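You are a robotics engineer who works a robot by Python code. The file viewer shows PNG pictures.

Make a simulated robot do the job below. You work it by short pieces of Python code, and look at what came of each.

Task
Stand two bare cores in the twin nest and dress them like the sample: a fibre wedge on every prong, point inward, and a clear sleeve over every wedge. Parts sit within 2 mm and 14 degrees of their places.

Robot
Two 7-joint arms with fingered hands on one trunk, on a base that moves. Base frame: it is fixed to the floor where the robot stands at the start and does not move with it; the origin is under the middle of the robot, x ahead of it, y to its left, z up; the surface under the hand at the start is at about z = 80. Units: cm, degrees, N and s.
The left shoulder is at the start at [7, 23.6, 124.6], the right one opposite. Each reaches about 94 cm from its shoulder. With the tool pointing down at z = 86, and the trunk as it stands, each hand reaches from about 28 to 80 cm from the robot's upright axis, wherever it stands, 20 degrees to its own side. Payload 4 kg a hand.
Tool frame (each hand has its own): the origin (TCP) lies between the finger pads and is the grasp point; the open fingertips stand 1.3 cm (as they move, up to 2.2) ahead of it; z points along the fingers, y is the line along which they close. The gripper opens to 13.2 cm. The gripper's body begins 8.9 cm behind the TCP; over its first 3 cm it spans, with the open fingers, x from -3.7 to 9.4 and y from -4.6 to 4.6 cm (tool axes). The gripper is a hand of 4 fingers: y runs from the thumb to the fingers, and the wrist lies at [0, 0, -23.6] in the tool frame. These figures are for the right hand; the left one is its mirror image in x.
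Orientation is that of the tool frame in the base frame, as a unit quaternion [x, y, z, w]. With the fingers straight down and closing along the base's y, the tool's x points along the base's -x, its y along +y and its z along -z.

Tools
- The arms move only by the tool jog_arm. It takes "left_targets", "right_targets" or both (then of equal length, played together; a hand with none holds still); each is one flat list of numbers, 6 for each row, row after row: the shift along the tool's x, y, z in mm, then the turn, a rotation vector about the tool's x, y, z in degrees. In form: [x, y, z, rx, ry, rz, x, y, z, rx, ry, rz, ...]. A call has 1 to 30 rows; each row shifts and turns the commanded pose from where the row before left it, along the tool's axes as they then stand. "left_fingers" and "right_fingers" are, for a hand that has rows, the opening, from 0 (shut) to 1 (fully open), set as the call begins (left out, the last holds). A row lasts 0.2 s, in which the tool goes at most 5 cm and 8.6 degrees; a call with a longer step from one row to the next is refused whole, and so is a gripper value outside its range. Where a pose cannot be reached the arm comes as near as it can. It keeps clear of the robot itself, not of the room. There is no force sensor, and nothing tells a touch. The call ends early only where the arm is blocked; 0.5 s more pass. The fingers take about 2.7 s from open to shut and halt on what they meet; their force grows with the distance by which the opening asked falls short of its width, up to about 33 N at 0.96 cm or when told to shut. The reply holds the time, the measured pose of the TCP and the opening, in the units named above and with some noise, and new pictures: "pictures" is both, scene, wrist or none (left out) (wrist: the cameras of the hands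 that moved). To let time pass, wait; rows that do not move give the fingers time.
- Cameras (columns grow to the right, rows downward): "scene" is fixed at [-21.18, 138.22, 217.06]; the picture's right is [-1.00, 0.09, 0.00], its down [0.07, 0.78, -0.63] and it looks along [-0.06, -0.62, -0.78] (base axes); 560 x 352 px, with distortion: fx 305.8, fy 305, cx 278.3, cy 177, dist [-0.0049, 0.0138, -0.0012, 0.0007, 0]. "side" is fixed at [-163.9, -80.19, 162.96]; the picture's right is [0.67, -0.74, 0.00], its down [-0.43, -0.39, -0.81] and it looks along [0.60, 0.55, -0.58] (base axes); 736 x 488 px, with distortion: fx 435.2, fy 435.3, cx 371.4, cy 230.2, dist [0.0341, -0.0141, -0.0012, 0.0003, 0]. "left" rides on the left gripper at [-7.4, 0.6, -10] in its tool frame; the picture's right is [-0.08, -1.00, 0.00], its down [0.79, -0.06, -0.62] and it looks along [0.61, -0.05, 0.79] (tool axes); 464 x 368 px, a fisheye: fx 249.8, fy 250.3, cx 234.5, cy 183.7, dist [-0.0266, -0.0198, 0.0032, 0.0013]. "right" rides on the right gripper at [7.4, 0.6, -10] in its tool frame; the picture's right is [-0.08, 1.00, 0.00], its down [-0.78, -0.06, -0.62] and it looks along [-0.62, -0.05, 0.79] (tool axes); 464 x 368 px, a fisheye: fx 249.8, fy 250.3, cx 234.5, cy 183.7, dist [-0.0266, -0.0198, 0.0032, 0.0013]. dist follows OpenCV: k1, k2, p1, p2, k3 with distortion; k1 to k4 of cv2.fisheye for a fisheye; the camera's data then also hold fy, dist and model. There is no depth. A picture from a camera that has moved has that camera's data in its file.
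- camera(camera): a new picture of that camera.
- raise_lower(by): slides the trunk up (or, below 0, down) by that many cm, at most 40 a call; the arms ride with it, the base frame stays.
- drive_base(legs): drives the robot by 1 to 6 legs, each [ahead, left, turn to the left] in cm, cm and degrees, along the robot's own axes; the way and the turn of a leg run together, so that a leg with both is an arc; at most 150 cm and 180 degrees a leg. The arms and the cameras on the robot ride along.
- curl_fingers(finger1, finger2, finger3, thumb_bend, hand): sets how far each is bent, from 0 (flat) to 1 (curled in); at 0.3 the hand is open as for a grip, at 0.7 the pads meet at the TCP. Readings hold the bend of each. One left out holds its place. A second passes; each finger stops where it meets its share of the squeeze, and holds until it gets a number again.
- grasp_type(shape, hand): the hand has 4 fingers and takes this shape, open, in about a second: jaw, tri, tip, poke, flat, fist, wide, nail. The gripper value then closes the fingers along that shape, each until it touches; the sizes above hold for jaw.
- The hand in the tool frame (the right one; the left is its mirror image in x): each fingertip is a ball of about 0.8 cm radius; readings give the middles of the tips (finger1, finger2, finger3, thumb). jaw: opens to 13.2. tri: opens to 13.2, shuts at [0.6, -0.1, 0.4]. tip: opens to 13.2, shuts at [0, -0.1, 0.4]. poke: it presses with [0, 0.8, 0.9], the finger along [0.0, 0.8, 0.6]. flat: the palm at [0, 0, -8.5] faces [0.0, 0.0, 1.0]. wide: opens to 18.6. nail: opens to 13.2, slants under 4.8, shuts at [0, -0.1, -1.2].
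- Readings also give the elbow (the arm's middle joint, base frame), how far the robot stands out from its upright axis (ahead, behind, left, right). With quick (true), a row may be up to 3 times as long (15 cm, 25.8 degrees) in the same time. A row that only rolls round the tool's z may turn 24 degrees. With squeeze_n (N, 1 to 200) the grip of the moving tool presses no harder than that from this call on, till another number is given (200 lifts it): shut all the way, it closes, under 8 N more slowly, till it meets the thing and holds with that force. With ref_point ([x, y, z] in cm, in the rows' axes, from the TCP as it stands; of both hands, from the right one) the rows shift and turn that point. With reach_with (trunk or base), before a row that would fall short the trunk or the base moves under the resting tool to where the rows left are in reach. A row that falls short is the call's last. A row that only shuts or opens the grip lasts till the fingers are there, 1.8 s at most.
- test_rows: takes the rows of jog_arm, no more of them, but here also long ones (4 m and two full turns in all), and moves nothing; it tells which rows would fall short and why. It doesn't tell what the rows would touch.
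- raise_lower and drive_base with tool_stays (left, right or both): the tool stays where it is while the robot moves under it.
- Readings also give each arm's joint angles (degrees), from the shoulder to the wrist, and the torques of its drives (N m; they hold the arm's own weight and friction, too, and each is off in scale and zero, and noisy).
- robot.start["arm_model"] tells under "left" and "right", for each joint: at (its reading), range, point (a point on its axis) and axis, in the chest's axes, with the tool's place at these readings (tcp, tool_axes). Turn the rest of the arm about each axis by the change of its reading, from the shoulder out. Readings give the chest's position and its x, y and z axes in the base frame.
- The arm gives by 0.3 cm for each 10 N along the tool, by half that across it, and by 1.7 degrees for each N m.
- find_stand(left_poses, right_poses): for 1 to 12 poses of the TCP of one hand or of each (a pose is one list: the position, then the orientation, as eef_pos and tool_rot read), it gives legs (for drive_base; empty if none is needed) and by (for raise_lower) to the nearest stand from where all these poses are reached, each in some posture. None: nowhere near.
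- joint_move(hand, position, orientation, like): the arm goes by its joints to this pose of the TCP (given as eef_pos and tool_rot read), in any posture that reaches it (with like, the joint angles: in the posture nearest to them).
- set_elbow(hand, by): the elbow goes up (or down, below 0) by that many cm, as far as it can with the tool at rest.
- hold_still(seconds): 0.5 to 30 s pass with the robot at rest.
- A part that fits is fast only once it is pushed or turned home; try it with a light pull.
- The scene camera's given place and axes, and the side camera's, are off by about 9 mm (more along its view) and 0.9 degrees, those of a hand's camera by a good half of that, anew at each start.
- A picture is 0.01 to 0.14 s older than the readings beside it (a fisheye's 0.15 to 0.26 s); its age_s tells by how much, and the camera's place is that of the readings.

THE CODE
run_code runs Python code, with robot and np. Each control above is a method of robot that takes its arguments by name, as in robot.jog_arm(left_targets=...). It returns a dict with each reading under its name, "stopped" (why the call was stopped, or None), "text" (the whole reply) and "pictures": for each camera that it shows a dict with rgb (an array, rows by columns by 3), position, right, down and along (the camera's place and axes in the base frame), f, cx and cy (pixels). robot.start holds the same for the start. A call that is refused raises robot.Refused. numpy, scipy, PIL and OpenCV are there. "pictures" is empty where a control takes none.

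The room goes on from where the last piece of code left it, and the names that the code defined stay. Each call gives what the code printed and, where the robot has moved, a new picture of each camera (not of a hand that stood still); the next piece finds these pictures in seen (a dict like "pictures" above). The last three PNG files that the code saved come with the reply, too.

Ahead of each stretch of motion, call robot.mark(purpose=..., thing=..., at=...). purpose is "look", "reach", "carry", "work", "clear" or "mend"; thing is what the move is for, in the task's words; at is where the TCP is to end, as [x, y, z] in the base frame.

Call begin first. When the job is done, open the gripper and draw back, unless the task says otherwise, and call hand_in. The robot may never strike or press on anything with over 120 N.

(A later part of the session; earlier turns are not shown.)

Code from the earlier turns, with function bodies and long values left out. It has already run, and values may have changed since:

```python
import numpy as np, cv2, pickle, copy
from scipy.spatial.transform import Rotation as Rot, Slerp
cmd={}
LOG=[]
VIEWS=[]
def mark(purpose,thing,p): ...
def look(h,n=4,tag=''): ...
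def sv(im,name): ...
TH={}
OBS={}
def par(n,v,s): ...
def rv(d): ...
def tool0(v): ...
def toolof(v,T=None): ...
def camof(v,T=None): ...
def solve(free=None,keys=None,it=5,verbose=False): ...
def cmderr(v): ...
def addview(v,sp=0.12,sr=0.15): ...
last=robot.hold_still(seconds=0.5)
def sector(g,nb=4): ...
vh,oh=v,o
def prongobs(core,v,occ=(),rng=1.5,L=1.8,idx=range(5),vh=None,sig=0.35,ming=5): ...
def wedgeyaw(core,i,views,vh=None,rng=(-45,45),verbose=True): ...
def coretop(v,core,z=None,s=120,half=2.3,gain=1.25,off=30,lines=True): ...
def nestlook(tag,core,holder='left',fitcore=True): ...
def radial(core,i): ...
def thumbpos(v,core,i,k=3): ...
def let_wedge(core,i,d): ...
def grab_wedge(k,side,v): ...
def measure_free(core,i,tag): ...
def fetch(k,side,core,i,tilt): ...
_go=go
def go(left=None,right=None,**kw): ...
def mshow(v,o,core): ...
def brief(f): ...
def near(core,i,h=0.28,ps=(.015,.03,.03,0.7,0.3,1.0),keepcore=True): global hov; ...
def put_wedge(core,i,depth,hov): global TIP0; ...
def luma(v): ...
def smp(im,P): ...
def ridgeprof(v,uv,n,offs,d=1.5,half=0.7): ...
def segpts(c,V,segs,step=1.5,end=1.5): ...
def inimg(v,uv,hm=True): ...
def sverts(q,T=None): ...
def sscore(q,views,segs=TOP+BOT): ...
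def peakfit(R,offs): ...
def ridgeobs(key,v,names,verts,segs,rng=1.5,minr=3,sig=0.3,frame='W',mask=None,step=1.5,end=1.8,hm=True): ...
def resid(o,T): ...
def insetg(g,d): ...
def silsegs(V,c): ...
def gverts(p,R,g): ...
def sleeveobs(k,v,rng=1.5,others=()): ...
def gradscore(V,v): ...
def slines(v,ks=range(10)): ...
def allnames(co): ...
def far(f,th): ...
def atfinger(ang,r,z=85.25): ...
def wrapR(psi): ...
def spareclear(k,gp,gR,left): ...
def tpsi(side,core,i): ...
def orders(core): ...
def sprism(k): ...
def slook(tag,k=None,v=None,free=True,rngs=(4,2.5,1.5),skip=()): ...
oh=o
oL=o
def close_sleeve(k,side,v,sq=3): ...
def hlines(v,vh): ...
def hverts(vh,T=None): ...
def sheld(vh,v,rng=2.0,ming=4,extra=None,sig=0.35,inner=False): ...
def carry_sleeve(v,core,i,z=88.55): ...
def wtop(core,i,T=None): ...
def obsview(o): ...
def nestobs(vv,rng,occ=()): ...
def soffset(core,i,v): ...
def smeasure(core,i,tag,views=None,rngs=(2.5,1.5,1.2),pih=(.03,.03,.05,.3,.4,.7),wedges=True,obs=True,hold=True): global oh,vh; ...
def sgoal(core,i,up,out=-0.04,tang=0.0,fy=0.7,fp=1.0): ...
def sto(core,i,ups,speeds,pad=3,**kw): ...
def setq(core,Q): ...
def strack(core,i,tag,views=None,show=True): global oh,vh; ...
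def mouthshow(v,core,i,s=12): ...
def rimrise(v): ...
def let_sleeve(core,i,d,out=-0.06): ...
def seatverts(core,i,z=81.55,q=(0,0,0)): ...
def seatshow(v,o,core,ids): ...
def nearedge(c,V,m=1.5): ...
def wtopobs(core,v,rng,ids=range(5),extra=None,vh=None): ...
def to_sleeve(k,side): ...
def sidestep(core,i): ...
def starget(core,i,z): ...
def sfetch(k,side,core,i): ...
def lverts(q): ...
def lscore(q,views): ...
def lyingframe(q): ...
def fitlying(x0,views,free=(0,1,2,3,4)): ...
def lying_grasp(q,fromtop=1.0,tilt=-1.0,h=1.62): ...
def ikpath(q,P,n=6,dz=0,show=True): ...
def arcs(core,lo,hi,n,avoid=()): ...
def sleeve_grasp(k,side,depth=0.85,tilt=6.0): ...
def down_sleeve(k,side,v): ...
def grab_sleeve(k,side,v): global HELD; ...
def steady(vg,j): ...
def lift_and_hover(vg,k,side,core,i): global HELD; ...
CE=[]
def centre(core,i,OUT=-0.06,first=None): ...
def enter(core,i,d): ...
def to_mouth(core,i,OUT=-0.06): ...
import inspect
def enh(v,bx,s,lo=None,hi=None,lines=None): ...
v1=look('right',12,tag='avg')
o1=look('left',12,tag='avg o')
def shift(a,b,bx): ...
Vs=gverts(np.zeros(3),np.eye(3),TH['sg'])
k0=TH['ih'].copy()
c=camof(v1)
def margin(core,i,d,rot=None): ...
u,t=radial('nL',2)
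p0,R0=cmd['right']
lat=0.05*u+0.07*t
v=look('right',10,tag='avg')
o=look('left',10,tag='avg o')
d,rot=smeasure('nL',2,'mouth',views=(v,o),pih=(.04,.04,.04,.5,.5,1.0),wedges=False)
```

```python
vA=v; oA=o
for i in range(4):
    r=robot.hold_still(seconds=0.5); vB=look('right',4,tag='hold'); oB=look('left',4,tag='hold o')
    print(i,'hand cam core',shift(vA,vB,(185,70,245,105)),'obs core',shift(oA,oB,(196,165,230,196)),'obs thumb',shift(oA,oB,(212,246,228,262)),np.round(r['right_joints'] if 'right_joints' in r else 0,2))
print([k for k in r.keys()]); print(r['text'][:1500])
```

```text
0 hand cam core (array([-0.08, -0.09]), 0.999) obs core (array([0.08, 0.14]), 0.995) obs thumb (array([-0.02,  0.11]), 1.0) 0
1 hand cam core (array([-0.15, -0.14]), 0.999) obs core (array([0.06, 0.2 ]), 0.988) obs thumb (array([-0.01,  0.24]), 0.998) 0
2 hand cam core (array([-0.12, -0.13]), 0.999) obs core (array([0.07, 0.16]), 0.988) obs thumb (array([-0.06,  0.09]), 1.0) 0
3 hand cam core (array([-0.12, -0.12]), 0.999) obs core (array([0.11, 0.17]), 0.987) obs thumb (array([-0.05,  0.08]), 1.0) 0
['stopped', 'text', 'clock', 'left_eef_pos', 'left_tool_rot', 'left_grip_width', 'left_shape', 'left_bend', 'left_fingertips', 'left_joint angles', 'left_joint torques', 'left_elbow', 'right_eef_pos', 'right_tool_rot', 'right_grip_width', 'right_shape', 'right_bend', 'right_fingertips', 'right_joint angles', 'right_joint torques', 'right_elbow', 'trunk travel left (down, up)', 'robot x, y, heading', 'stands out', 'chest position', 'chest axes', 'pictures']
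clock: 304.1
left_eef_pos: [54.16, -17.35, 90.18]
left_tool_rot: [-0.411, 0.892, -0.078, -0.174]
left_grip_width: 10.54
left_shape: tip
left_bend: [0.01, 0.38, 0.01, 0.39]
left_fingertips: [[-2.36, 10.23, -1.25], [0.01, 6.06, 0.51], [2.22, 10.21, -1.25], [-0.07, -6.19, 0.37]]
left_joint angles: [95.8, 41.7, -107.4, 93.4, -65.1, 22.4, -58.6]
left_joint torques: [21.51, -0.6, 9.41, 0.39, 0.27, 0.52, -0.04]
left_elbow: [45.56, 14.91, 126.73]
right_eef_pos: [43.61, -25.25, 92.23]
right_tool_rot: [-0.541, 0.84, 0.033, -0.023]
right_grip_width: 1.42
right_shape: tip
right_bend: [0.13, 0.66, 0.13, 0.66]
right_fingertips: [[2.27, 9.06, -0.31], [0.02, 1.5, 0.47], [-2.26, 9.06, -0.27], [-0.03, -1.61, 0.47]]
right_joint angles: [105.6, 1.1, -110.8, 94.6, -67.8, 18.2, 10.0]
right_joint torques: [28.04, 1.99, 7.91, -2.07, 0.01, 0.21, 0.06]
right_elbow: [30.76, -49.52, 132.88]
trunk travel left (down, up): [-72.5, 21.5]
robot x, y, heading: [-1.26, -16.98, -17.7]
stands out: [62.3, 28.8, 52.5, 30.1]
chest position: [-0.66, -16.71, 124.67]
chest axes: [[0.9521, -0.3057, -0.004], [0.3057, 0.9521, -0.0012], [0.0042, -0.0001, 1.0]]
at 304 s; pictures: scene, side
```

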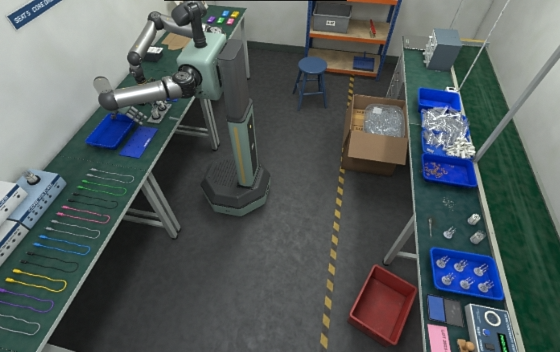

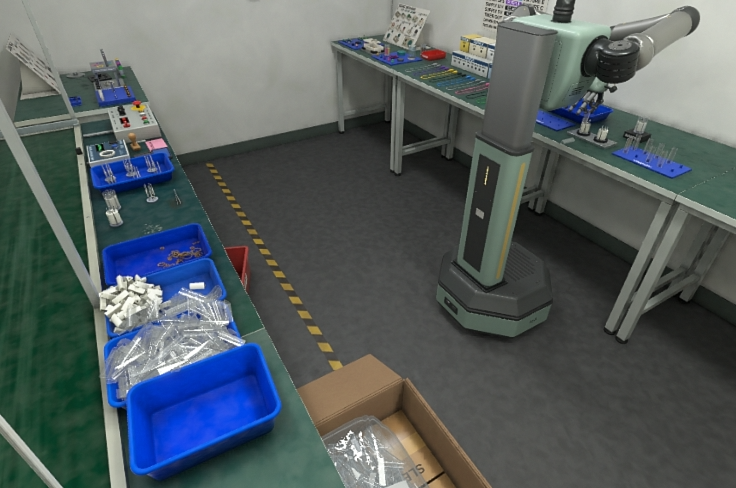

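```python
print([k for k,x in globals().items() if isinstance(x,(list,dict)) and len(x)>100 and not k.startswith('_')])
print(v.keys()); print(v['read'].keys())
```

```text
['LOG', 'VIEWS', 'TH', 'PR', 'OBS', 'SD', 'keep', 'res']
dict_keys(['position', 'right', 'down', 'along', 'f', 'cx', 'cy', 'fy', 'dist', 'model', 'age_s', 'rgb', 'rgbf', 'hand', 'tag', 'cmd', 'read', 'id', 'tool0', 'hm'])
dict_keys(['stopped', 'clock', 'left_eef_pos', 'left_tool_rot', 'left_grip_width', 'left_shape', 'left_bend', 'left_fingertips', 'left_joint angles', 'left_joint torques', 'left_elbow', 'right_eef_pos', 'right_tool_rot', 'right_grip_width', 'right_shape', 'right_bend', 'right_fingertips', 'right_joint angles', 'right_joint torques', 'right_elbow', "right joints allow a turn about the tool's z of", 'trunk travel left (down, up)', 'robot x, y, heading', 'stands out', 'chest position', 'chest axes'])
at 304 s; pictures: none, as the robot has not moved
```

```python
VL=list(VIEWS.values()) if isinstance(VIEWS,dict) else VIEWS
prev=None; pt=None
for x in VL[-120:]:
    if x.get('hand')!='right' or 'v%d'%x['id'] not in TH: continue
    r=x['read']
    if pt==r['clock']: continue
    pt=r['clock']; e,er=cmderr(x); st=x['cmd'][0]-prev if prev is not None else np.zeros(3); prev=x['cmd'][0]
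    print('%6.1f %-14s'%(r['clock'],x['tag'][:14]),'step',st.round(2),'err',e.round(2),'rd',(x['tool0'][0]-x['cmd'][0]).round(2),'ch',r['chest position'],r['right_joint angles'],r['left_joint angles'][:4])
```

```text
ch [-0.9, -16.86, 124.46] [108.5, 51.8, -124.9, 137.4, -46.6, -13.0, 14.8] [107.0, 16.1, -117.7, 111.5]
 205.7 obs up nL0     step [0. 0. 0.] err [-0.16  0.07 -0.22] rd [-0.03  0.09 -0.28] ch [-0.91, -16.87, 124.45] [108.5, 51.8, -124.9, 137.4, -46.6, -13.0, 14.8] [108.7, 16.4, -116.4, 111.9]
 216.3 obs hover nR0  step [0. 0. 0.] err [-0.14  0.06 -0.24] rd [-0.03  0.08 -0.29] ch [-0.87, -17.08, 124.49] [108.5, 51.7, -124.9, 137.4, -46.6, -13.0, 15.0] [112.7, 0.0, -118.0, 100.6]
 218.5 obs near       step [0. 0. 0.] err [-0.13  0.05 -0.24] rd [-0.02  0.08 -0.29] ch [-0.86, -17.09, 124.49] [108.5, 51.7, -124.9, 137.4, -46.6, -13.0, 14.9] [112.2, 1.2, -118.2, 101.9]
 219.6 obs in nR0     step [0. 0. 0.] err [-0.14  0.06 -0.24] rd [-0.02  0.08 -0.29] ch [-0.86, -17.09, 124.49] [108.5, 51.7, -124.9, 137.4, -46.6, -13.0, 14.9] [111.4, 0.6, -119.1, 102.0]
 220.7 obs deep nR0   step [0. 0. 0.] err [-0.14  0.06 -0.24] rd [-0.02  0.08 -0.28] ch [-0.85, -17.09, 124.49] [108.5, 51.7, -124.9, 137.4, -46.6, -13.0, 14.9] [110.2, 0.1, -119.9, 101.3]
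 221.6 obs deep b     step [0. 0. 0.] err [-0.14  0.06 -0.25] rd [-0.03  0.09 -0.28] ch [-0.86, -17.08, 124.49] [108.5, 51.7, -124.9, 137.4, -46.6, -13.0, 14.9] [110.0, -0.2, -119.9, 101.2]
 224.9 obs up nR0     step [0. 0. 0.] err [-0.15  0.06 -0.24] rd [-0.01  0.07 -0.29] ch [-0.84, -17.09, 124.49] [108.5, 51.7, -124.9, 137.4, -46.6, -13.0, 14.9] [111.9, 0.8, -118.7, 102.3]
 227.4 obs finger by  step [0. 0. 0.] err [-0.14  0.06 -0.25] rd [-0.02  0.08 -0.28] ch [-0.86, -17.07, 124.5] [108.5, 51.7, -124.9, 137.4, -46.6, -13.1, 14.9] [106.6, 1.9, -123.6, 106.4]
 230.9 obs finger by  step [0. 0. 0.] err [-0.14  0.06 -0.24] rd [-0.03  0.09 -0.28] ch [-0.86, -17.09, 124.5] [108.5, 51.7, -124.9, 137.4, -46.6, -13.1, 14.9] [105.8, -1.8, -122.7, 101.2]
 232.4 obs touch R0   step [0. 0. 0.] err [-0.14  0.06 -0.25] rd [-0.02  0.08 -0.29] ch [-0.86, -17.09, 124.5] [108.5, 51.7, -124.9, 137.4, -46.6, -13.1, 14.9] [105.7, -1.9, -122.6, 101.8]
 233.9 obs stroke R0  step [0. 0. 0.] err [-0.14  0.06 -0.25] rd [-0.02  0.08 -0.28] ch [-0.86, -17.09, 124.5] [108.5, 51.7, -124.9, 137.4, -46.6, -13.1, 14.9] [105.8, -1.9, -122.5, 101.9]
 235.2 obs stroke R0  step [0. 0. 0.] err [-0.14  0.06 -0.25] rd [-0.02  0.08 -0.28] ch [-0.86, -17.09, 124.5] [108.5, 51.7, -124.9, 137.4, -46.6, -13.1, 14.9] [105.8, -2.0, -122.4, 101.7]
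 237.3 obs off R0     step [0. 0. 0.] err [-0.15  0.06 -0.24] rd [-0.    0.08 -0.29] ch [-0.85, -17.1, 124.5] [108.5, 51.7, -124.9, 137.4, -46.6, -13.0, 14.9] [111.4, 0.2, -118.5, 104.1]
 243.4 pre s9         step [ 11.25 -23.32  -0.44] err [-0.16  0.03 -0.05] rd [-0.13 -0.06 -0.04] ch [-0.84, -16.79, 124.59] [114.4, 51.7, -131.5, 105.0, -67.9, 3.4, -152.4] [95.8, 41.7, -107.4, 93.4]
 246.4 grip s9        step [ 0.01 -0.08 -2.8 ] err [-0.11 -0.1  -0.03] rd [-0.13 -0.14 -0.17] ch [-0.79, -16.83, 124.47] [108.8, 52.4, -128.4, 103.1, -67.3, 0.4, -154.9] [96.0, 41.8, -107.3, 93.6]
 247.8 lift s9        step [0. 0. 3.] err [-0.26  0.04  0.05] rd [-0.12 -0.04 -0.05] ch [-0.78, -16.83, 124.47] [112.3, 53.4, -127.0, 105.0, -71.1, 2.4, -154.3] [96.0, 41.7, -107.3, 93.5]
 252.0 hover s L1     step [-5.09 43.18  4.81] err [-0.08 -0.02 -0.15] rd [-0.08 -0.06 -0.2 ] ch [-0.62, -16.79, 124.48] [113.2, -6.0, -113.9, 94.1, -67.6, 20.3, -98.8] [95.9, 41.7, -107.3, 93.5]
 254.1 mouth          step [-0.   -0.05 -2.  ] err [-0.07 -0.01 -0.07] rd [-0.02 -0.15 -0.  ] ch [-0.62, -16.79, 124.48] [111.6, -6.9, -115.4, 93.7, -66.6, 18.3, -99.6] [95.9, 41.7, -107.3, 93.6]
 255.6 in             step [-0.03  0.   -0.74] err [-0.21  0.08 -0.04] rd [-0.09  0.02 -0.08] ch [-0.62, -16.78, 124.48] [110.6, -6.9, -115.8, 93.2, -66.2, 18.1, -99.4] [95.9, 41.7, -107.3, 93.5]
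 257.1 unloaded       step [ 0.06 -0.06  0.36] err [-0.06  0.1  -0.09] rd [-0.11  0.11 -0.09] ch [-0.61, -16.79, 124.48] [110.9, -6.8, -115.6, 93.1, -66.3, 18.6, -99.8] [95.9, 41.7, -107.3, 93.6]
 258.2 centred        step [-0.05 -0.03  0.04] err [-0.07  0.08 -0.11] rd [ 0.04  0.01 -0.13] ch [-0.61, -16.79, 124.48] [110.9, -6.7, -115.6, 93.2, -66.4, 18.5, -99.7] [95.9, 41.7, -107.3, 93.5]
 259.5 in b           step [ 0.    0.   -0.35] err [-0.06 -0.   -0.13] rd [-0.15  0.01 -0.2 ] ch [-0.61, -16.79, 124.48] [110.6, -6.7, -115.9, 93.2, -66.1, 18.1, -99.7] [95.9, 41.7, -107.3, 93.5]
 261.2 deep           step [-0.01  0.09 -2.23] err [-0.19  0.02 -0.02] rd [-0.15  0.1  -0.05] ch [-0.61, -16.79, 124.48] [108.3, -7.5, -117.3, 92.5, -65.0, 16.2, -99.5] [95.9, 41.7, -107.3, 93.6]
 264.4 up s nL1       step [0.1  0.01 2.2 ] err [-0.12  0.14 -0.07] rd [-0.02  0.01 -0.05] ch [-0.61, -16.78, 124.48] [110.5, -7.0, -115.7, 92.8, -66.3, 18.3, -99.8] [95.9, 41.7, -107.3, 93.5]
 268.1 pre s4         step [ -1.19 -43.07  -2.25] err [-0.23  0.16  0.14] rd [-0.11  0.17  0.19] ch [-0.75, -16.79, 124.5] [117.6, 55.5, -133.7, 112.5, -71.5, 6.9, -88.8] [95.8, 41.6, -107.4, 93.3]
 270.7 grip s4        step [ 0.08 -0.14 -2.97] err [-0.16 -0.08 -0.1 ] rd [-0.15  0.01 -0.25] ch [-0.76, -16.78, 124.4] [112.7, 55.8, -133.1, 111.2, -68.9, 2.7, -90.8] [96.0, 41.7, -107.3, 93.4]
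 275.4 hover s nL0    step [ 2.59 42.86  8.02] err [-0.15 -0.17 -0.02] rd [-0.2  -0.2  -0.07] ch [-0.78, -16.73, 124.48] [110.5, -3.4, -113.2, 88.4, -68.8, 25.1, -29.4] [95.9, 41.7, -107.3, 93.5]
 280.4 pre s1         step [ -2.48 -27.57  -5.09] err [-0.01 -0.03 -0.11] rd [ 0.07  0.01 -0.09] ch [-0.76, -16.97, 124.6] [109.2, 40.7, -122.5, 114.0, -67.4, 11.1, -13.4] [95.8, 41.7, -107.4, 93.4]
 282.2 at s1          step [-0.04 -0.03 -2.79] err [-0.1  -0.03 -0.11] rd [-0.06  0.17 -0.15] ch [-0.76, -16.97, 124.6] [105.7, 39.7, -123.4, 112.6, -65.6, 8.0, -13.7] [95.8, 41.7, -107.4, 93.4]
 284.0 grip s1        step [0. 0. 0.] err [-0.12 -0.03 -0.11] rd [-0.05  0.16 -0.14] ch [-0.76, -16.97, 124.6] [105.7, 39.8, -123.4, 112.6, -65.6, 8.0, -13.7] [95.8, 41.7, -107.4, 93.4]
 288.7 hover s nL2    step [-0.15 26.89  8.1 ] err [-0.21  0.08  0.05] rd [-0.13  0.15 -0.01] ch [-0.72, -16.66, 124.39] [108.4, 1.5, -108.6, 94.3, -70.2, 23.6, 6.4] [96.0, 41.7, -107.3, 93.5]
 291.7 mouth 0        step [ 0.57  0.09 -2.69] err [ 0.01 -0.11 -0.16] rd [-0.02 -0.01 -0.21] ch [-0.72, -16.66, 124.39] [105.8, 0.4, -111.0, 92.5, -68.6, 20.8, 4.7] [96.0, 41.7, -107.3, 93.5]
 293.0 mouth 1        step [-0.15  0.18  0.11] err [ 0.08 -0.05 -0.21] rd [-0.02 -0.   -0.28] ch [-0.72, -16.66, 124.39] [105.8, 0.1, -110.8, 92.3, -68.7, 20.9, 4.9] [96.0, 41.7, -107.3, 93.5]
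 294.4 mouth 2        step [-0.08 -0.04  0.05] err [ 0.    0.01 -0.12] rd [-0.    0.12  0.01] ch [-0.72, -16.66, 124.39] [105.9, 0.2, -110.6, 92.6, -68.8, 20.9, 5.1] [96.0, 41.7, -107.3, 93.5]
 295.5 mouth 3        step [ 0.07 -0.06 -0.1 ] err [-0.1  -0.06 -0.11] rd [ 0.02  0.06 -0.02] ch [-0.72, -16.66, 124.39] [105.9, 0.3, -110.7, 92.7, -68.7, 20.8, 5.1] [96.0, 41.7, -107.3, 93.5]
 296.4 mouth 1        step [ 0.1   0.08 -0.03] err [-0.11 -0.11 -0.12] rd [-0.18 -0.04 -0.12] ch [-0.72, -16.66, 124.39] [105.8, 0.3, -110.7, 92.6, -68.7, 20.7, 5.0] [96.0, 41.7, -107.3, 93.5]
 297.7 in             step [ 0.    0.   -0.43] err [-0.04 -0.06 -0.15] rd [-0.08  0.05 -0.21] ch [-0.73, -16.66, 124.4] [105.3, 0.1, -111.1, 92.2, -68.5, 20.4, 4.8] [96.0, 41.7, -107.3, 93.5]
 298.6 lifted         step [0.   0.   0.42] err [ 0.    0.07 -0.27] rd [ 0.02  0.16 -0.17] ch [-0.72, -16.66, 124.39] [105.6, 0.0, -110.8, 92.3, -68.7, 20.6, 4.9] [96.0, 41.7, -107.3, 93.5]
 299.5 avg            step [-0.   -0.07 -0.06] err [-0.1   0.01 -0.16] rd [-0.06  0.07 -0.31] ch [-0.66, -16.7, 124.67] [105.6, 0.8, -110.9, 94.3, -67.7, 18.3, 10.1] [95.8, 41.7, -107.4, 93.4]
 300.8 in             step [ 0.    0.   -0.51] err [-0.03  0.08 -0.06] rd [-0.11  0.17 -0.07] ch [-0.67, -16.71, 124.67] [105.2, 0.6, -111.1, 93.9, -67.5, 18.1, 9.9] [95.8, 41.7, -107.4, 93.4]
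 302.1 avg            step [-0.05 -0.07  0.36] err [-0.08 -0.09 -0.11] rd [ 0.02 -0.06 -0.18] ch [-0.66, -16.71, 124.67] [105.5, 1.1, -110.8, 94.6, -67.8, 18.2, 10.0] [95.8, 41.7, -107.4, 93.4]
at 304 s; pictures: none, as the robot has not moved
```

```python
def fine(core,i,tag='mouth'):
    v=look('right',10,tag=tag); o=look('left',10,tag='obs '+tag)
    d,rot=smeasure(core,i,tag,views=(v,o),pih=(.025,.025,.025,.3,.3,0.7),wedges=False); CE.append(cmderr(vh)[0]); print('margin %.3f'%margin(core,i,d)); return d,rot
p0,R0=cmd['right']; mark('carry','clear sleeve',p0-[0,0,2.4])
go(right=[(p0+[0.08,0.09,0.03],R0,0.12)],ease=False,pad=2)
d,rot=fine('nL',2)
```

```text
right t 305.0 at [-0.75  4.84 92.17] yaw 83.0 err [-0.05  0.04 -0.14] [0.32 0.02 0.09] grip 1.42 q [105.5, 0.9, -110.8, 94.3, -67.8, 18.3, 10.0]
mouth ih [ -0.096  -0.192  -5.954  -4.13   -0.543 -85.245] sd [0.02 0.01 0.02 0.11 0.19 0.38] core [ 0.072  4.644 34.808] zw 86.166 rms 0.38 0.36 0.35 cmderr [-0.137 -0.037 -0.176]
   wedges [[-0.0, 0.06, -0.65], [0.03, -0.01, 0.3], [0.0, -0.03, -1.98], [-0.04, 0.02, 1.72], [-0.03, 0.02, 4.35]]
   sleeve foot against wedge top: out 0.054 tang -0.049 up 0.024 | lean -0.5 -0.4 | yaw -1.0 (wedge -2.0)
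margin 0.014
at 305 s; pictures: scene, side, m.png
```

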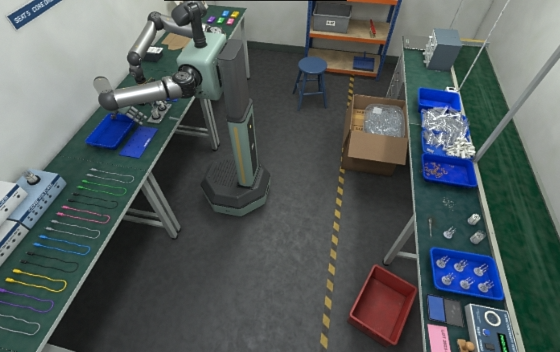

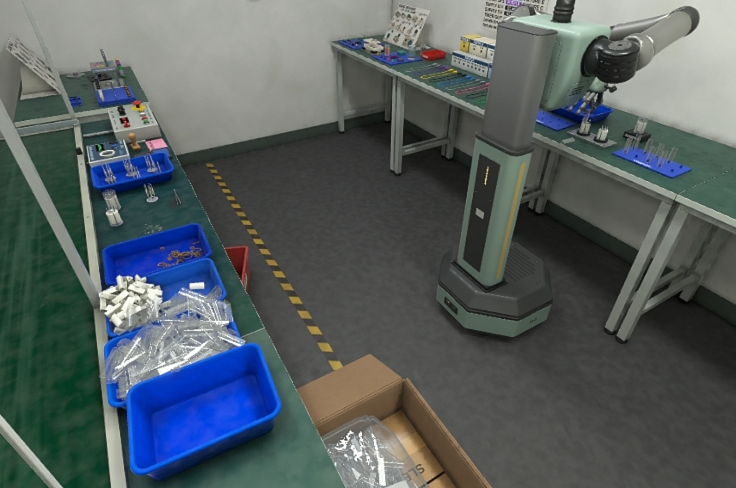

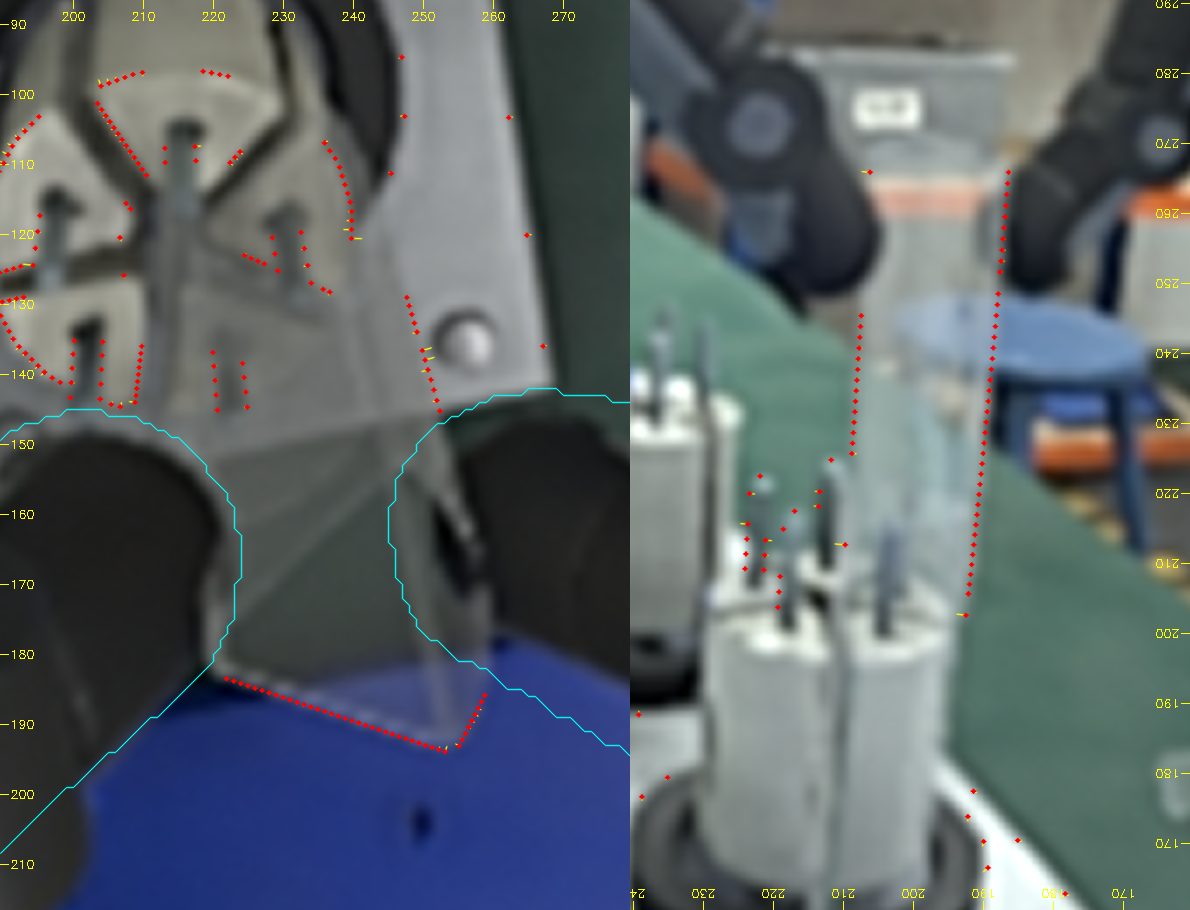

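```python
p0,R0=cmd['right']
go(right=[(p0+[0.025,-0.03,0.0],R0,0.12)],ease=False,pad=2)
d,rot=fine('nL',2)
```

```text
right t 305.7 at [-0.69  4.69 92.08] yaw 83.0 err [-0.02 -0.08 -0.23] [0.32 0.02 0.09] grip 1.42 q [105.4, 0.8, -110.9, 94.0, -67.8, 18.3, 9.8]
mouth ih [ -0.074  -0.181  -5.955  -3.989  -0.775 -85.049] sd [0.02 0.01 0.02 0.11 0.19 0.37] core [ 0.071  4.653 34.698] zw 86.163 rms 0.24 0.34 0.34 cmderr [-0.018 -0.008 -0.23 ]
   wedges [[0.0, 0.07, -1.4], [0.03, -0.01, 0.3], [-0.01, -0.03, -1.74], [-0.04, 0.01, 1.47], [-0.01, 0.03, 4.18]]
   sleeve foot against wedge top: out -0.100 tang -0.064 up -0.028 | lean -0.7 -0.5 | yaw -0.7 (wedge -1.7)
margin -0.035
at 306 s; pictures: scene, side, m.png
```

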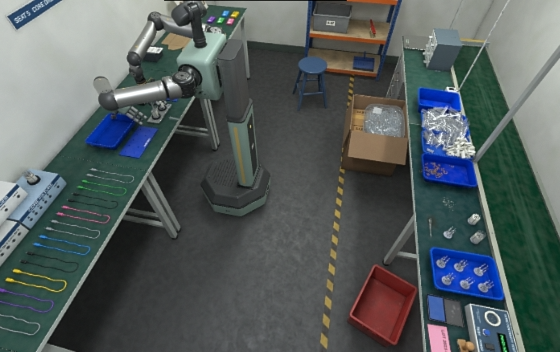

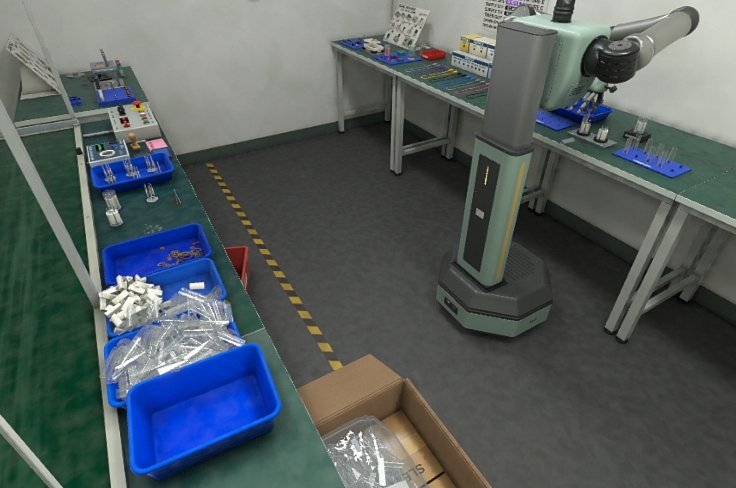

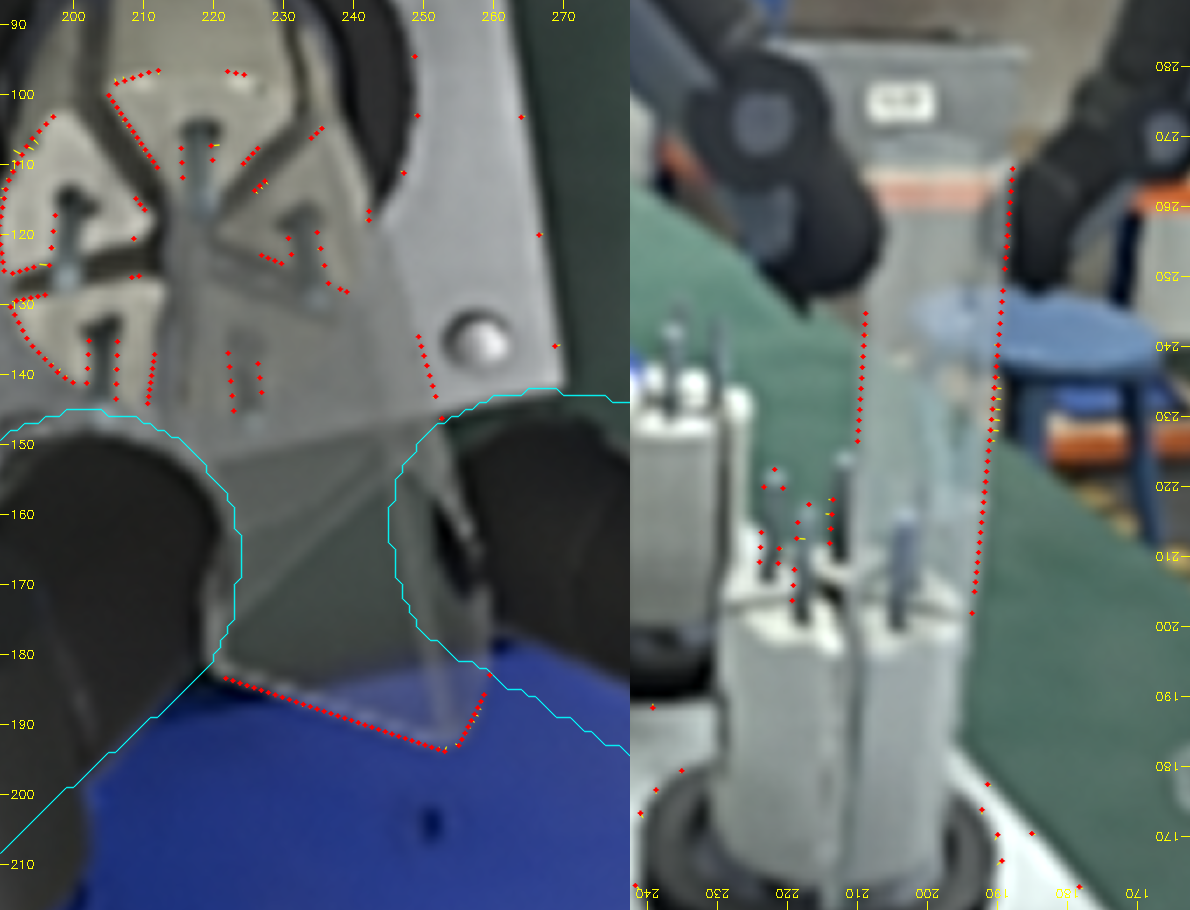

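```python
print(len(LOG)); 
for L_ in LOG[-3:]: print(str(L_)[:900]); print()
import dis
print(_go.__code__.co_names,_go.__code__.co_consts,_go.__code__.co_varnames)
```

```text
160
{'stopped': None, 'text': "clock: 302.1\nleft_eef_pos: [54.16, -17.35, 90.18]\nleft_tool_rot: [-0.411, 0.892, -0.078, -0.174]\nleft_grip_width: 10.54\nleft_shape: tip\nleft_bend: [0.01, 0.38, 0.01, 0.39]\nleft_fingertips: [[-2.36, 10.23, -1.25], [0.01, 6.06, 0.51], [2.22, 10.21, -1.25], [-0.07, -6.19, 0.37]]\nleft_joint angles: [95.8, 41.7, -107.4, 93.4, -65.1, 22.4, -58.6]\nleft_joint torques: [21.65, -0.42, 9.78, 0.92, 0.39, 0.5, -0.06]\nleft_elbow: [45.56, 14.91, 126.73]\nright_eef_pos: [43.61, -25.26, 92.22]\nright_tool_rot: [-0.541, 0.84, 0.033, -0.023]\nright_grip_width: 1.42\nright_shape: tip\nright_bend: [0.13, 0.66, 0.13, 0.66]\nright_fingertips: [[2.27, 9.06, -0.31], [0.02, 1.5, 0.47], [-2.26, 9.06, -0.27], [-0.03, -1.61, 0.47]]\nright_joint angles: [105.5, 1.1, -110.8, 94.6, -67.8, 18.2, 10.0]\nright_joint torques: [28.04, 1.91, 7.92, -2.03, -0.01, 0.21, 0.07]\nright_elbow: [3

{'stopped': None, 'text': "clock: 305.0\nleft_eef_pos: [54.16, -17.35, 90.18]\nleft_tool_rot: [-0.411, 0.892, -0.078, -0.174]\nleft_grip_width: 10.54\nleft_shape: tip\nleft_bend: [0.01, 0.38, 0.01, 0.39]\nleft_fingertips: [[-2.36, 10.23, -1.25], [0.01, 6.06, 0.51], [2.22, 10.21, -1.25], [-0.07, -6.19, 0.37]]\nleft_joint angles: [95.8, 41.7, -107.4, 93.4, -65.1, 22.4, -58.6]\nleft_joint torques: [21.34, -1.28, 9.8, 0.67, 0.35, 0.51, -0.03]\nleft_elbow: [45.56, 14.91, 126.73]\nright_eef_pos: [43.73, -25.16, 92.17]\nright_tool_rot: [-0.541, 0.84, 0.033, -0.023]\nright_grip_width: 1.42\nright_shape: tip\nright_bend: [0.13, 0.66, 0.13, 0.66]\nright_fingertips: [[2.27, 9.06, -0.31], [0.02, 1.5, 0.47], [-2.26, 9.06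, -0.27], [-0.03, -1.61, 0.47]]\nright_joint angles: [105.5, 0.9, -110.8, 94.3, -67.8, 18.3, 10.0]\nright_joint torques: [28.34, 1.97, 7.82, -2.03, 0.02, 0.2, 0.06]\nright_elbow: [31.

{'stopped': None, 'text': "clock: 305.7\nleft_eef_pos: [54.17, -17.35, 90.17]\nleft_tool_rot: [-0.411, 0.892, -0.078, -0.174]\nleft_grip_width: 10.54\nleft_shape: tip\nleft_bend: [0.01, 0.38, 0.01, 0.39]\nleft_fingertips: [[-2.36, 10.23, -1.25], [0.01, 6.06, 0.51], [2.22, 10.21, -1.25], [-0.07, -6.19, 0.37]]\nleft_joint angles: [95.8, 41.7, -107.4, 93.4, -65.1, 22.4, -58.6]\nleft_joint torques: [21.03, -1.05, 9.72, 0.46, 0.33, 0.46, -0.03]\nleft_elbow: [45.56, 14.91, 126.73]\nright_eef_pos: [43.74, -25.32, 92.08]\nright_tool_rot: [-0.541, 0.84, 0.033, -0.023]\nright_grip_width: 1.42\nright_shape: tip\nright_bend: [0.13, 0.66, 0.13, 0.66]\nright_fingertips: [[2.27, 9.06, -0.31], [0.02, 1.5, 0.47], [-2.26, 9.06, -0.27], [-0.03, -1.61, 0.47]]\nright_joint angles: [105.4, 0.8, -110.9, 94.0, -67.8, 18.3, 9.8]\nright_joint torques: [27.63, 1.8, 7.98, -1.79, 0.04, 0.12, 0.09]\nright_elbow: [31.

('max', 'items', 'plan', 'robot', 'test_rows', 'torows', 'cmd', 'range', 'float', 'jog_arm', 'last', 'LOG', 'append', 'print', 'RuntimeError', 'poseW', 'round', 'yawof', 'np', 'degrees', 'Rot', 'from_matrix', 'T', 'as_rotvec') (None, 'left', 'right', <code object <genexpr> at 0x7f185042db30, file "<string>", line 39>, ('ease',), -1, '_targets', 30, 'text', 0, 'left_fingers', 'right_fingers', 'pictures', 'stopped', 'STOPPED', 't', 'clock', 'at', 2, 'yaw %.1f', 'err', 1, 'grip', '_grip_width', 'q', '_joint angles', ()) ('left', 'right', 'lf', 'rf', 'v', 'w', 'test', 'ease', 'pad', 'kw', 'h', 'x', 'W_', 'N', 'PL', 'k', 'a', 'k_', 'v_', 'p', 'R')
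at 306 s; pictures: none, as the robot has not moved
```

```python
def obsview(o):
    addview(o); po_,Ro_=toolof(oL); p0_,R0_=tool0(o); dz=o['cmd'][0]-oL['cmd'][0]
    par('v%d'%o['id'],np.r_[po_+dz-p0_,Rot.from_matrix(Ro_@R0_.T).as_rotvec(degrees=True)],[.025,.025,.06]+[.04]*3)
def trunk(by):
    global last
    z0=last['chest position'][2]; r=robot.raise_lower(by=float(by)); last=r; LOG.append(r)
    for h in('left','right'): cmd[h]=(cmd[h][0]+[0,0,by],cmd[h][1])
    print('trunk %.2f'%(r['chest position'][2]-z0),'t',r['clock'],r['stopped'],r['right_eef_pos'],r['right_joint angles'],'grip',r['right_grip_width']); return r
print(type(cmd['right']), oL['cmd'][0], cmd['left'][0], last['right_eef_pos'])
vA=vh; oA=oh
trunk(0.15); robot.hold_still(seconds=0.5)
d,rot=fine('nL',2)
print('hand cam core',shift(vA,vh,(185,70,245,105)),'obs core',shift(oA,oh,(196,165,230,196)),'obs thumb',shift(oA,oh,(212,246,228,262)))
```

```text
<class 'tuple'> [ 7.  15.3 90.3] [ 7.  15.3 90.3] [43.74, -25.32, 92.08]
trunk 0.00 t 306.3 None [43.69, -25.28, 92.37] [105.6, 0.9, -110.7, 94.2, -67.9, 18.4, 9.8] grip 1.42
mouth ih [ -0.052  -0.184  -5.956  -3.998  -0.964 -84.908] sd [0.02 0.01 0.02 0.1  0.19 0.37] core [ 0.067  4.669 34.423] zw 86.164 rms 0.23 0.26 0.30 cmderr [-0.053 -0.036 -0.186]
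   wedges [[0.01, 0.07, -1.65], [0.03, -0.01, 0.3], [-0.02, -0.03, -1.91], [-0.03, 0.02, 1.74], [-0.01, 0.03, 3.74]]
   sleeve foot against wedge top: out -0.081 tang -0.041 up 0.162 | lean -0.9 -0.5 | yaw -0.3 (wedge -1.9)
margin -0.010
hand cam core (array([-0.38,  0.05]), 0.996) obs core (array([-0.58, -1.02]), 0.96) obs thumb (array([-1.08,  0.64]), 0.985)
at 307 s; pictures: scene, side, m.png
```

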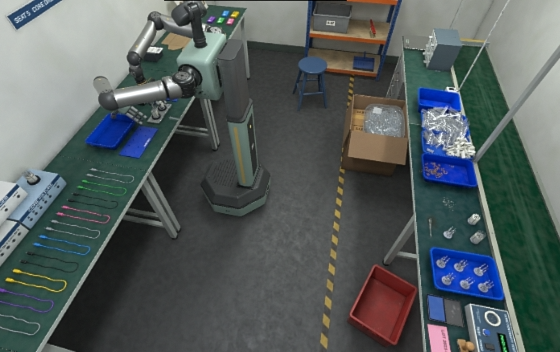

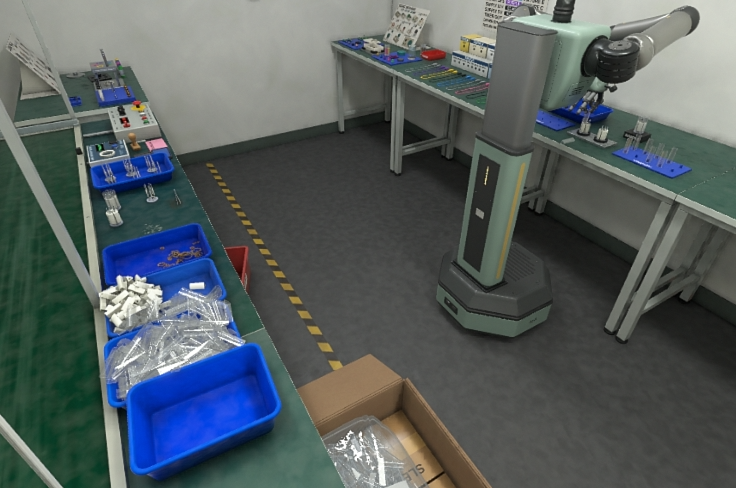

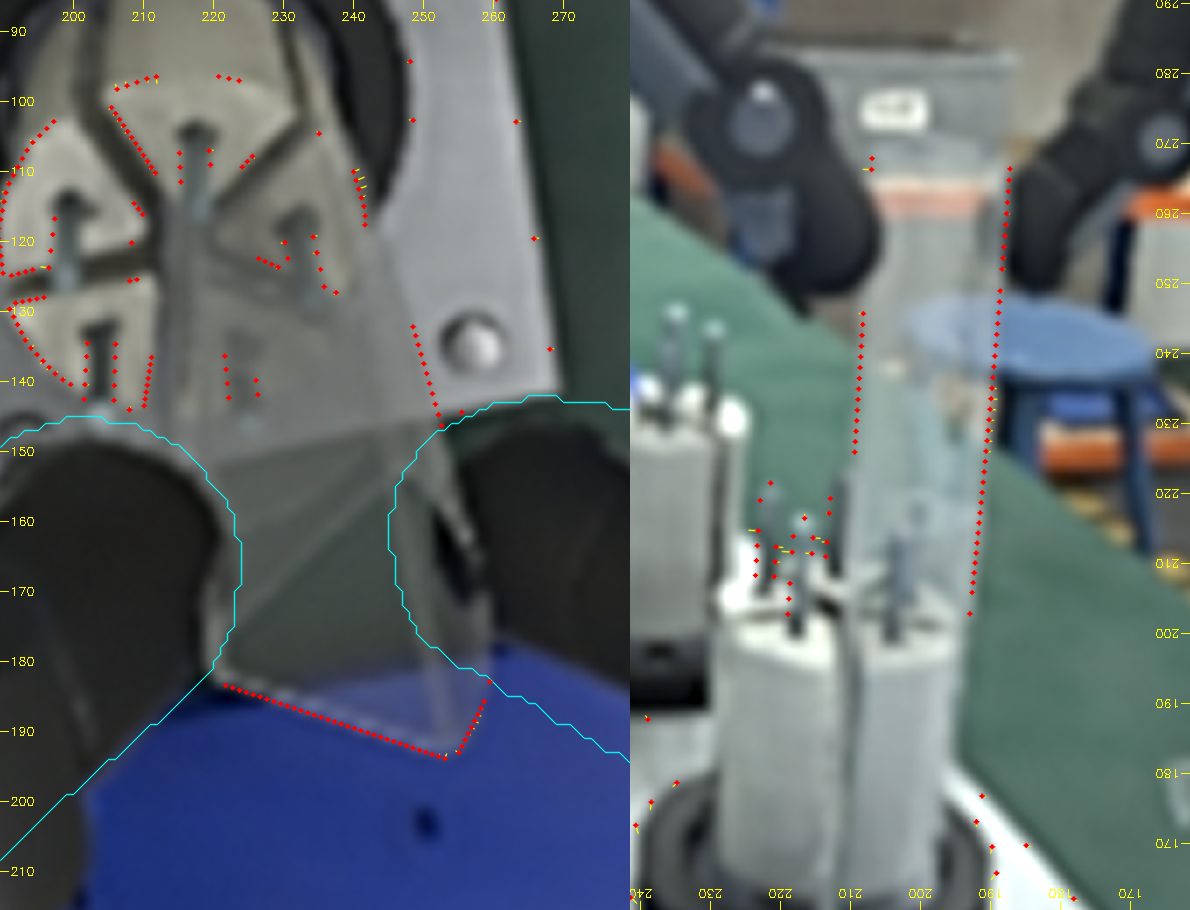

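```python
EM=np.array([-0.07,-0.02,-0.15])
def wiggle(core,i,d,z0=0.07,z1=-0.2,n=3,ar=0.14,at=0.05,OUT=-0.015,zend=-0.5,em=None):
    u,t=radial(core,i); p0,R0=cmd['right']; e=cmderr(vh)[0]; em=np.mean(CE,0) if em is None else em
    c0=p0-d+OUT*u+(e-em)                      # command that puts the foot on the middle of the wedge top
    W_=[]; N=12*n
    for k in range(N+1):
        a=2*np.pi*k/12; W_.append((c0-ar*np.cos(a)*u+at*np.sin(a)*t+[0,0,z0+(z1-z0)*k/N],R0,0.55))
    W_.append((c0+[0,0,z1-0.08],R0,0.5)); W_.append((c0+[0,0,zend],R0,0.5))
    go(right=W_,ease=False,pad=2)
    d,sl=strack(core,i,'in',show=True); rr=rimrise(vh); print('   rim',rr); CE.append(cmderr(vh)[0])
    return d,rr[2]<0.05 and d[2]<-0.3
mark('carry','clear sleeve',cmd['right'][0]-[0,0,2.5])
d,ok=wiggle('nL',2,d,em=EM); print(ok)
```

```text
right t 308.5 at [-0.78  4.69 91.77] yaw 83.1 err [-0.06 -0.02  0.  ] [ 0.25 -0.07  0.19] grip 1.43 q [105.0, 1.0, -111.1, 94.3, -67.6, 17.7, 9.8]
in core moved [ 0.031 -0.012  0.335] cmderr [-0.083 -0.118 -0.059]
   sleeve foot against wedge top: out 0.032 tang 0.078 up -0.409 | lean -0.9 -0.5 | yaw -0.6 (wedge -1.9)
   moved in the fingers: top [-0.04 -0.    0.03] foot [0.12 0.17 0.03] ih change [ 0.19 -0.1   0.04 -1.15 -1.69  0.33]
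   rim [ 0.    0.    0.04 -0.29 -0.    0.28]
True
at 309 s; pictures: scene, right, side, m.png
```

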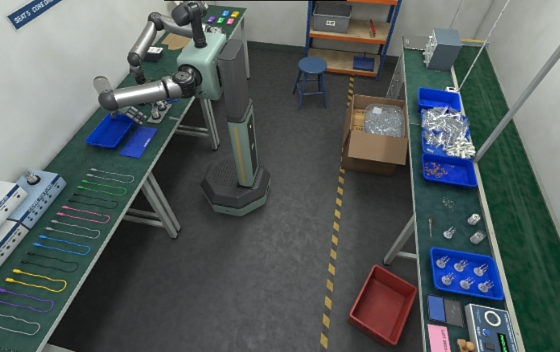

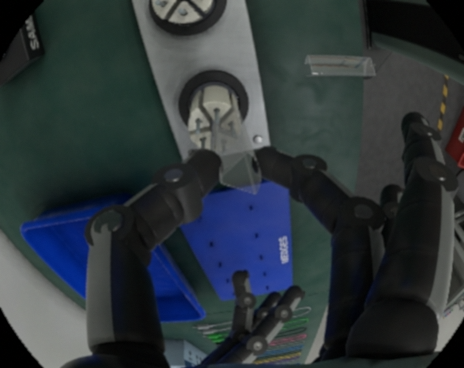

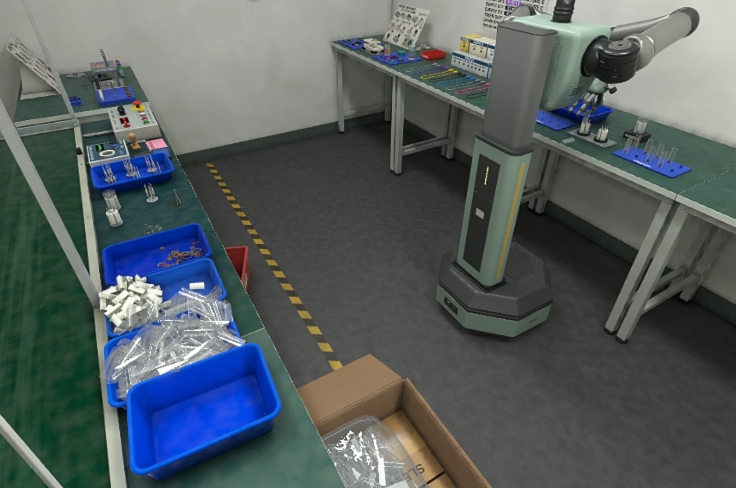

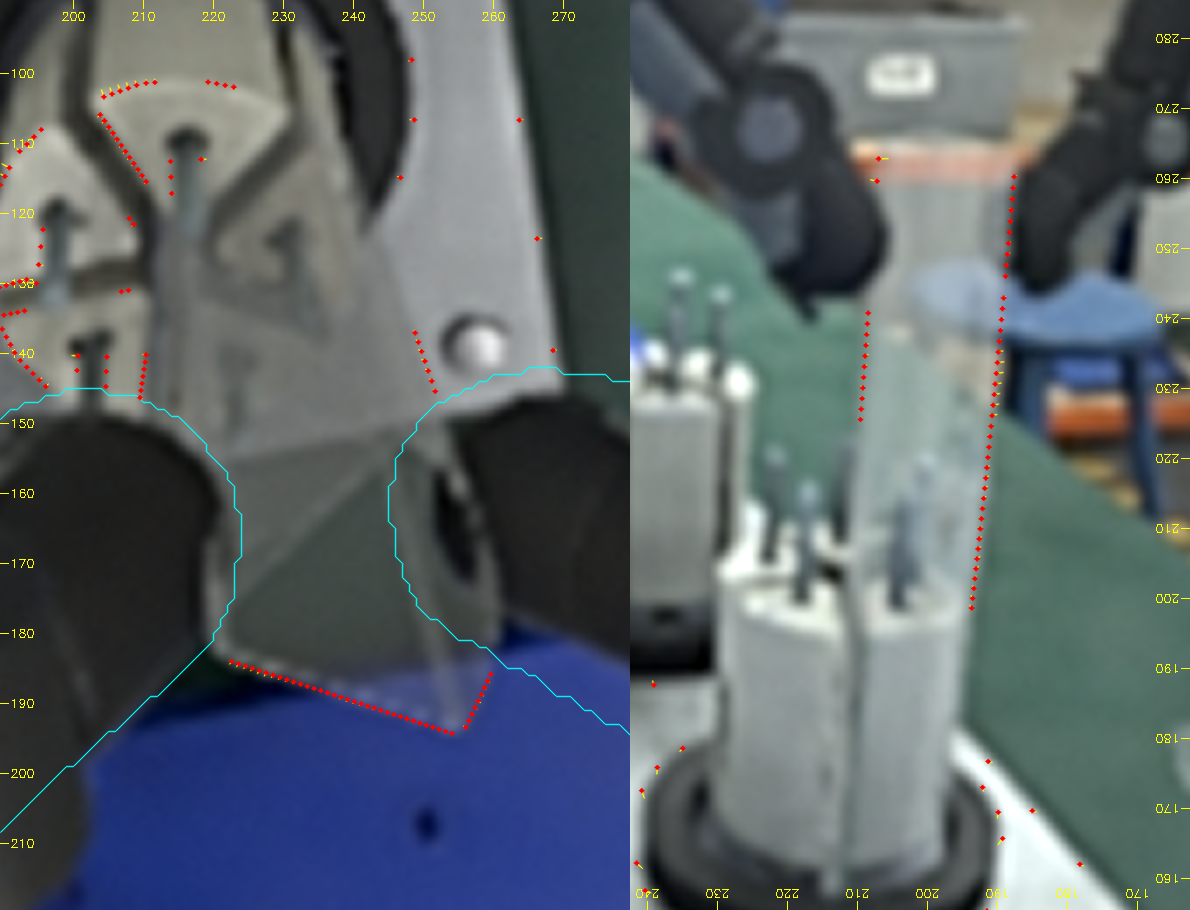

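```python
v1=look('right',10,tag='avg')
print('rim',shift(vA,v1,(226,186,262,198)),'thumb',shift(vA,v1,(195,150,218,175)),'finger',shift(vA,v1,(262,142,290,180)))
print(last['right_joint torques'],LOG[-2]['right_joint torques'],[L_['right_joint torques'] for L_ in LOG[-7:-2]])
sv(np.hstack([enh(x,(198,95,268,200),9,20,170) for x in(vA,v1)]),'a.png')
```

```text
rim (array([3.76, 1.46]), 0.907) thumb (array([ 0.08, -0.02]), 0.996) finger (array([1.94, 1.58]), 0.965)
[26.51, 2.28, 7.0, -2.26, 0.06, 0.2, 0.01] [28.36, 2.0, 7.9, -2.37, -0.07, 0.3, 0.02] [[28.61, 2.32, 8.05, -2.17, -0.11, 0.3, 0.01], [26.61, 1.68, 7.49, -1.71, 0.1, 0.05, 0.08], [28.04, 1.91, 7.92, -2.03, -0.01, 0.21, 0.07], [28.34, 1.97, 7.82, -2.03, 0.02, 0.2, 0.06], [27.63, 1.8, 7.98, -1.79, 0.04, 0.12, 0.09]]
at 309 s; pictures: a.png
```

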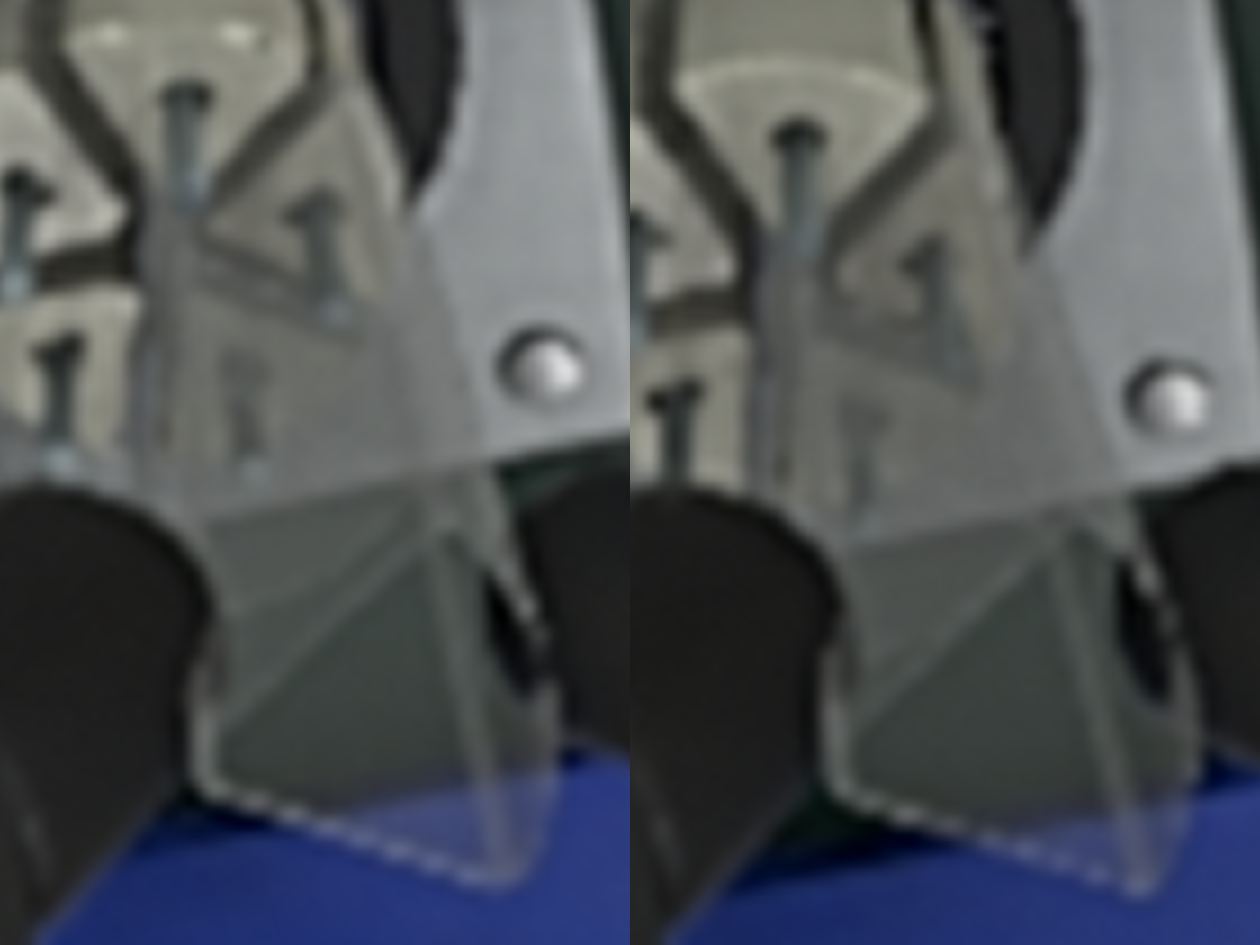

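```python
o1=look('left',16,tag='avg o'); obsview(o1)
oB=[x for x in VL if x.get('tag')=='obs mouth'][-1] if not isinstance(VIEWS,dict) else [x for x in VIEWS.values() if x.get('tag')=='obs mouth'][-1]
for nm,bx in(('ring',(188,150,240,170)),('plate',(160,118,200,150)),('wedges L0/L4',(212,188,232,208)),('wedge L1',(194,186,212,204)),('nR',(232,205,255,245)),('thumb',(212,246,228,262))):
    print(nm,shift(oB,o1,bx))
sv(np.hstack([enh(x,(180,160,235,235),12,60,255)[::-1,::-1] for x in(oB,o1)]),'b.png')
```

```text
ring (array([ 0.19, -0.21]), 0.996)
plate (array([-0.06, -0.07]), 0.999)
wedges L0/L4 (array([ 0.39, -0.26]), 0.97)
wedge L1 (array([0.2 , 0.03]), 0.94)
nR (array([0.18, 0.11]), 0.99)
thumb (array([ 0.03, -4.84]), 0.947)
at 309 s; pictures: b.png
```

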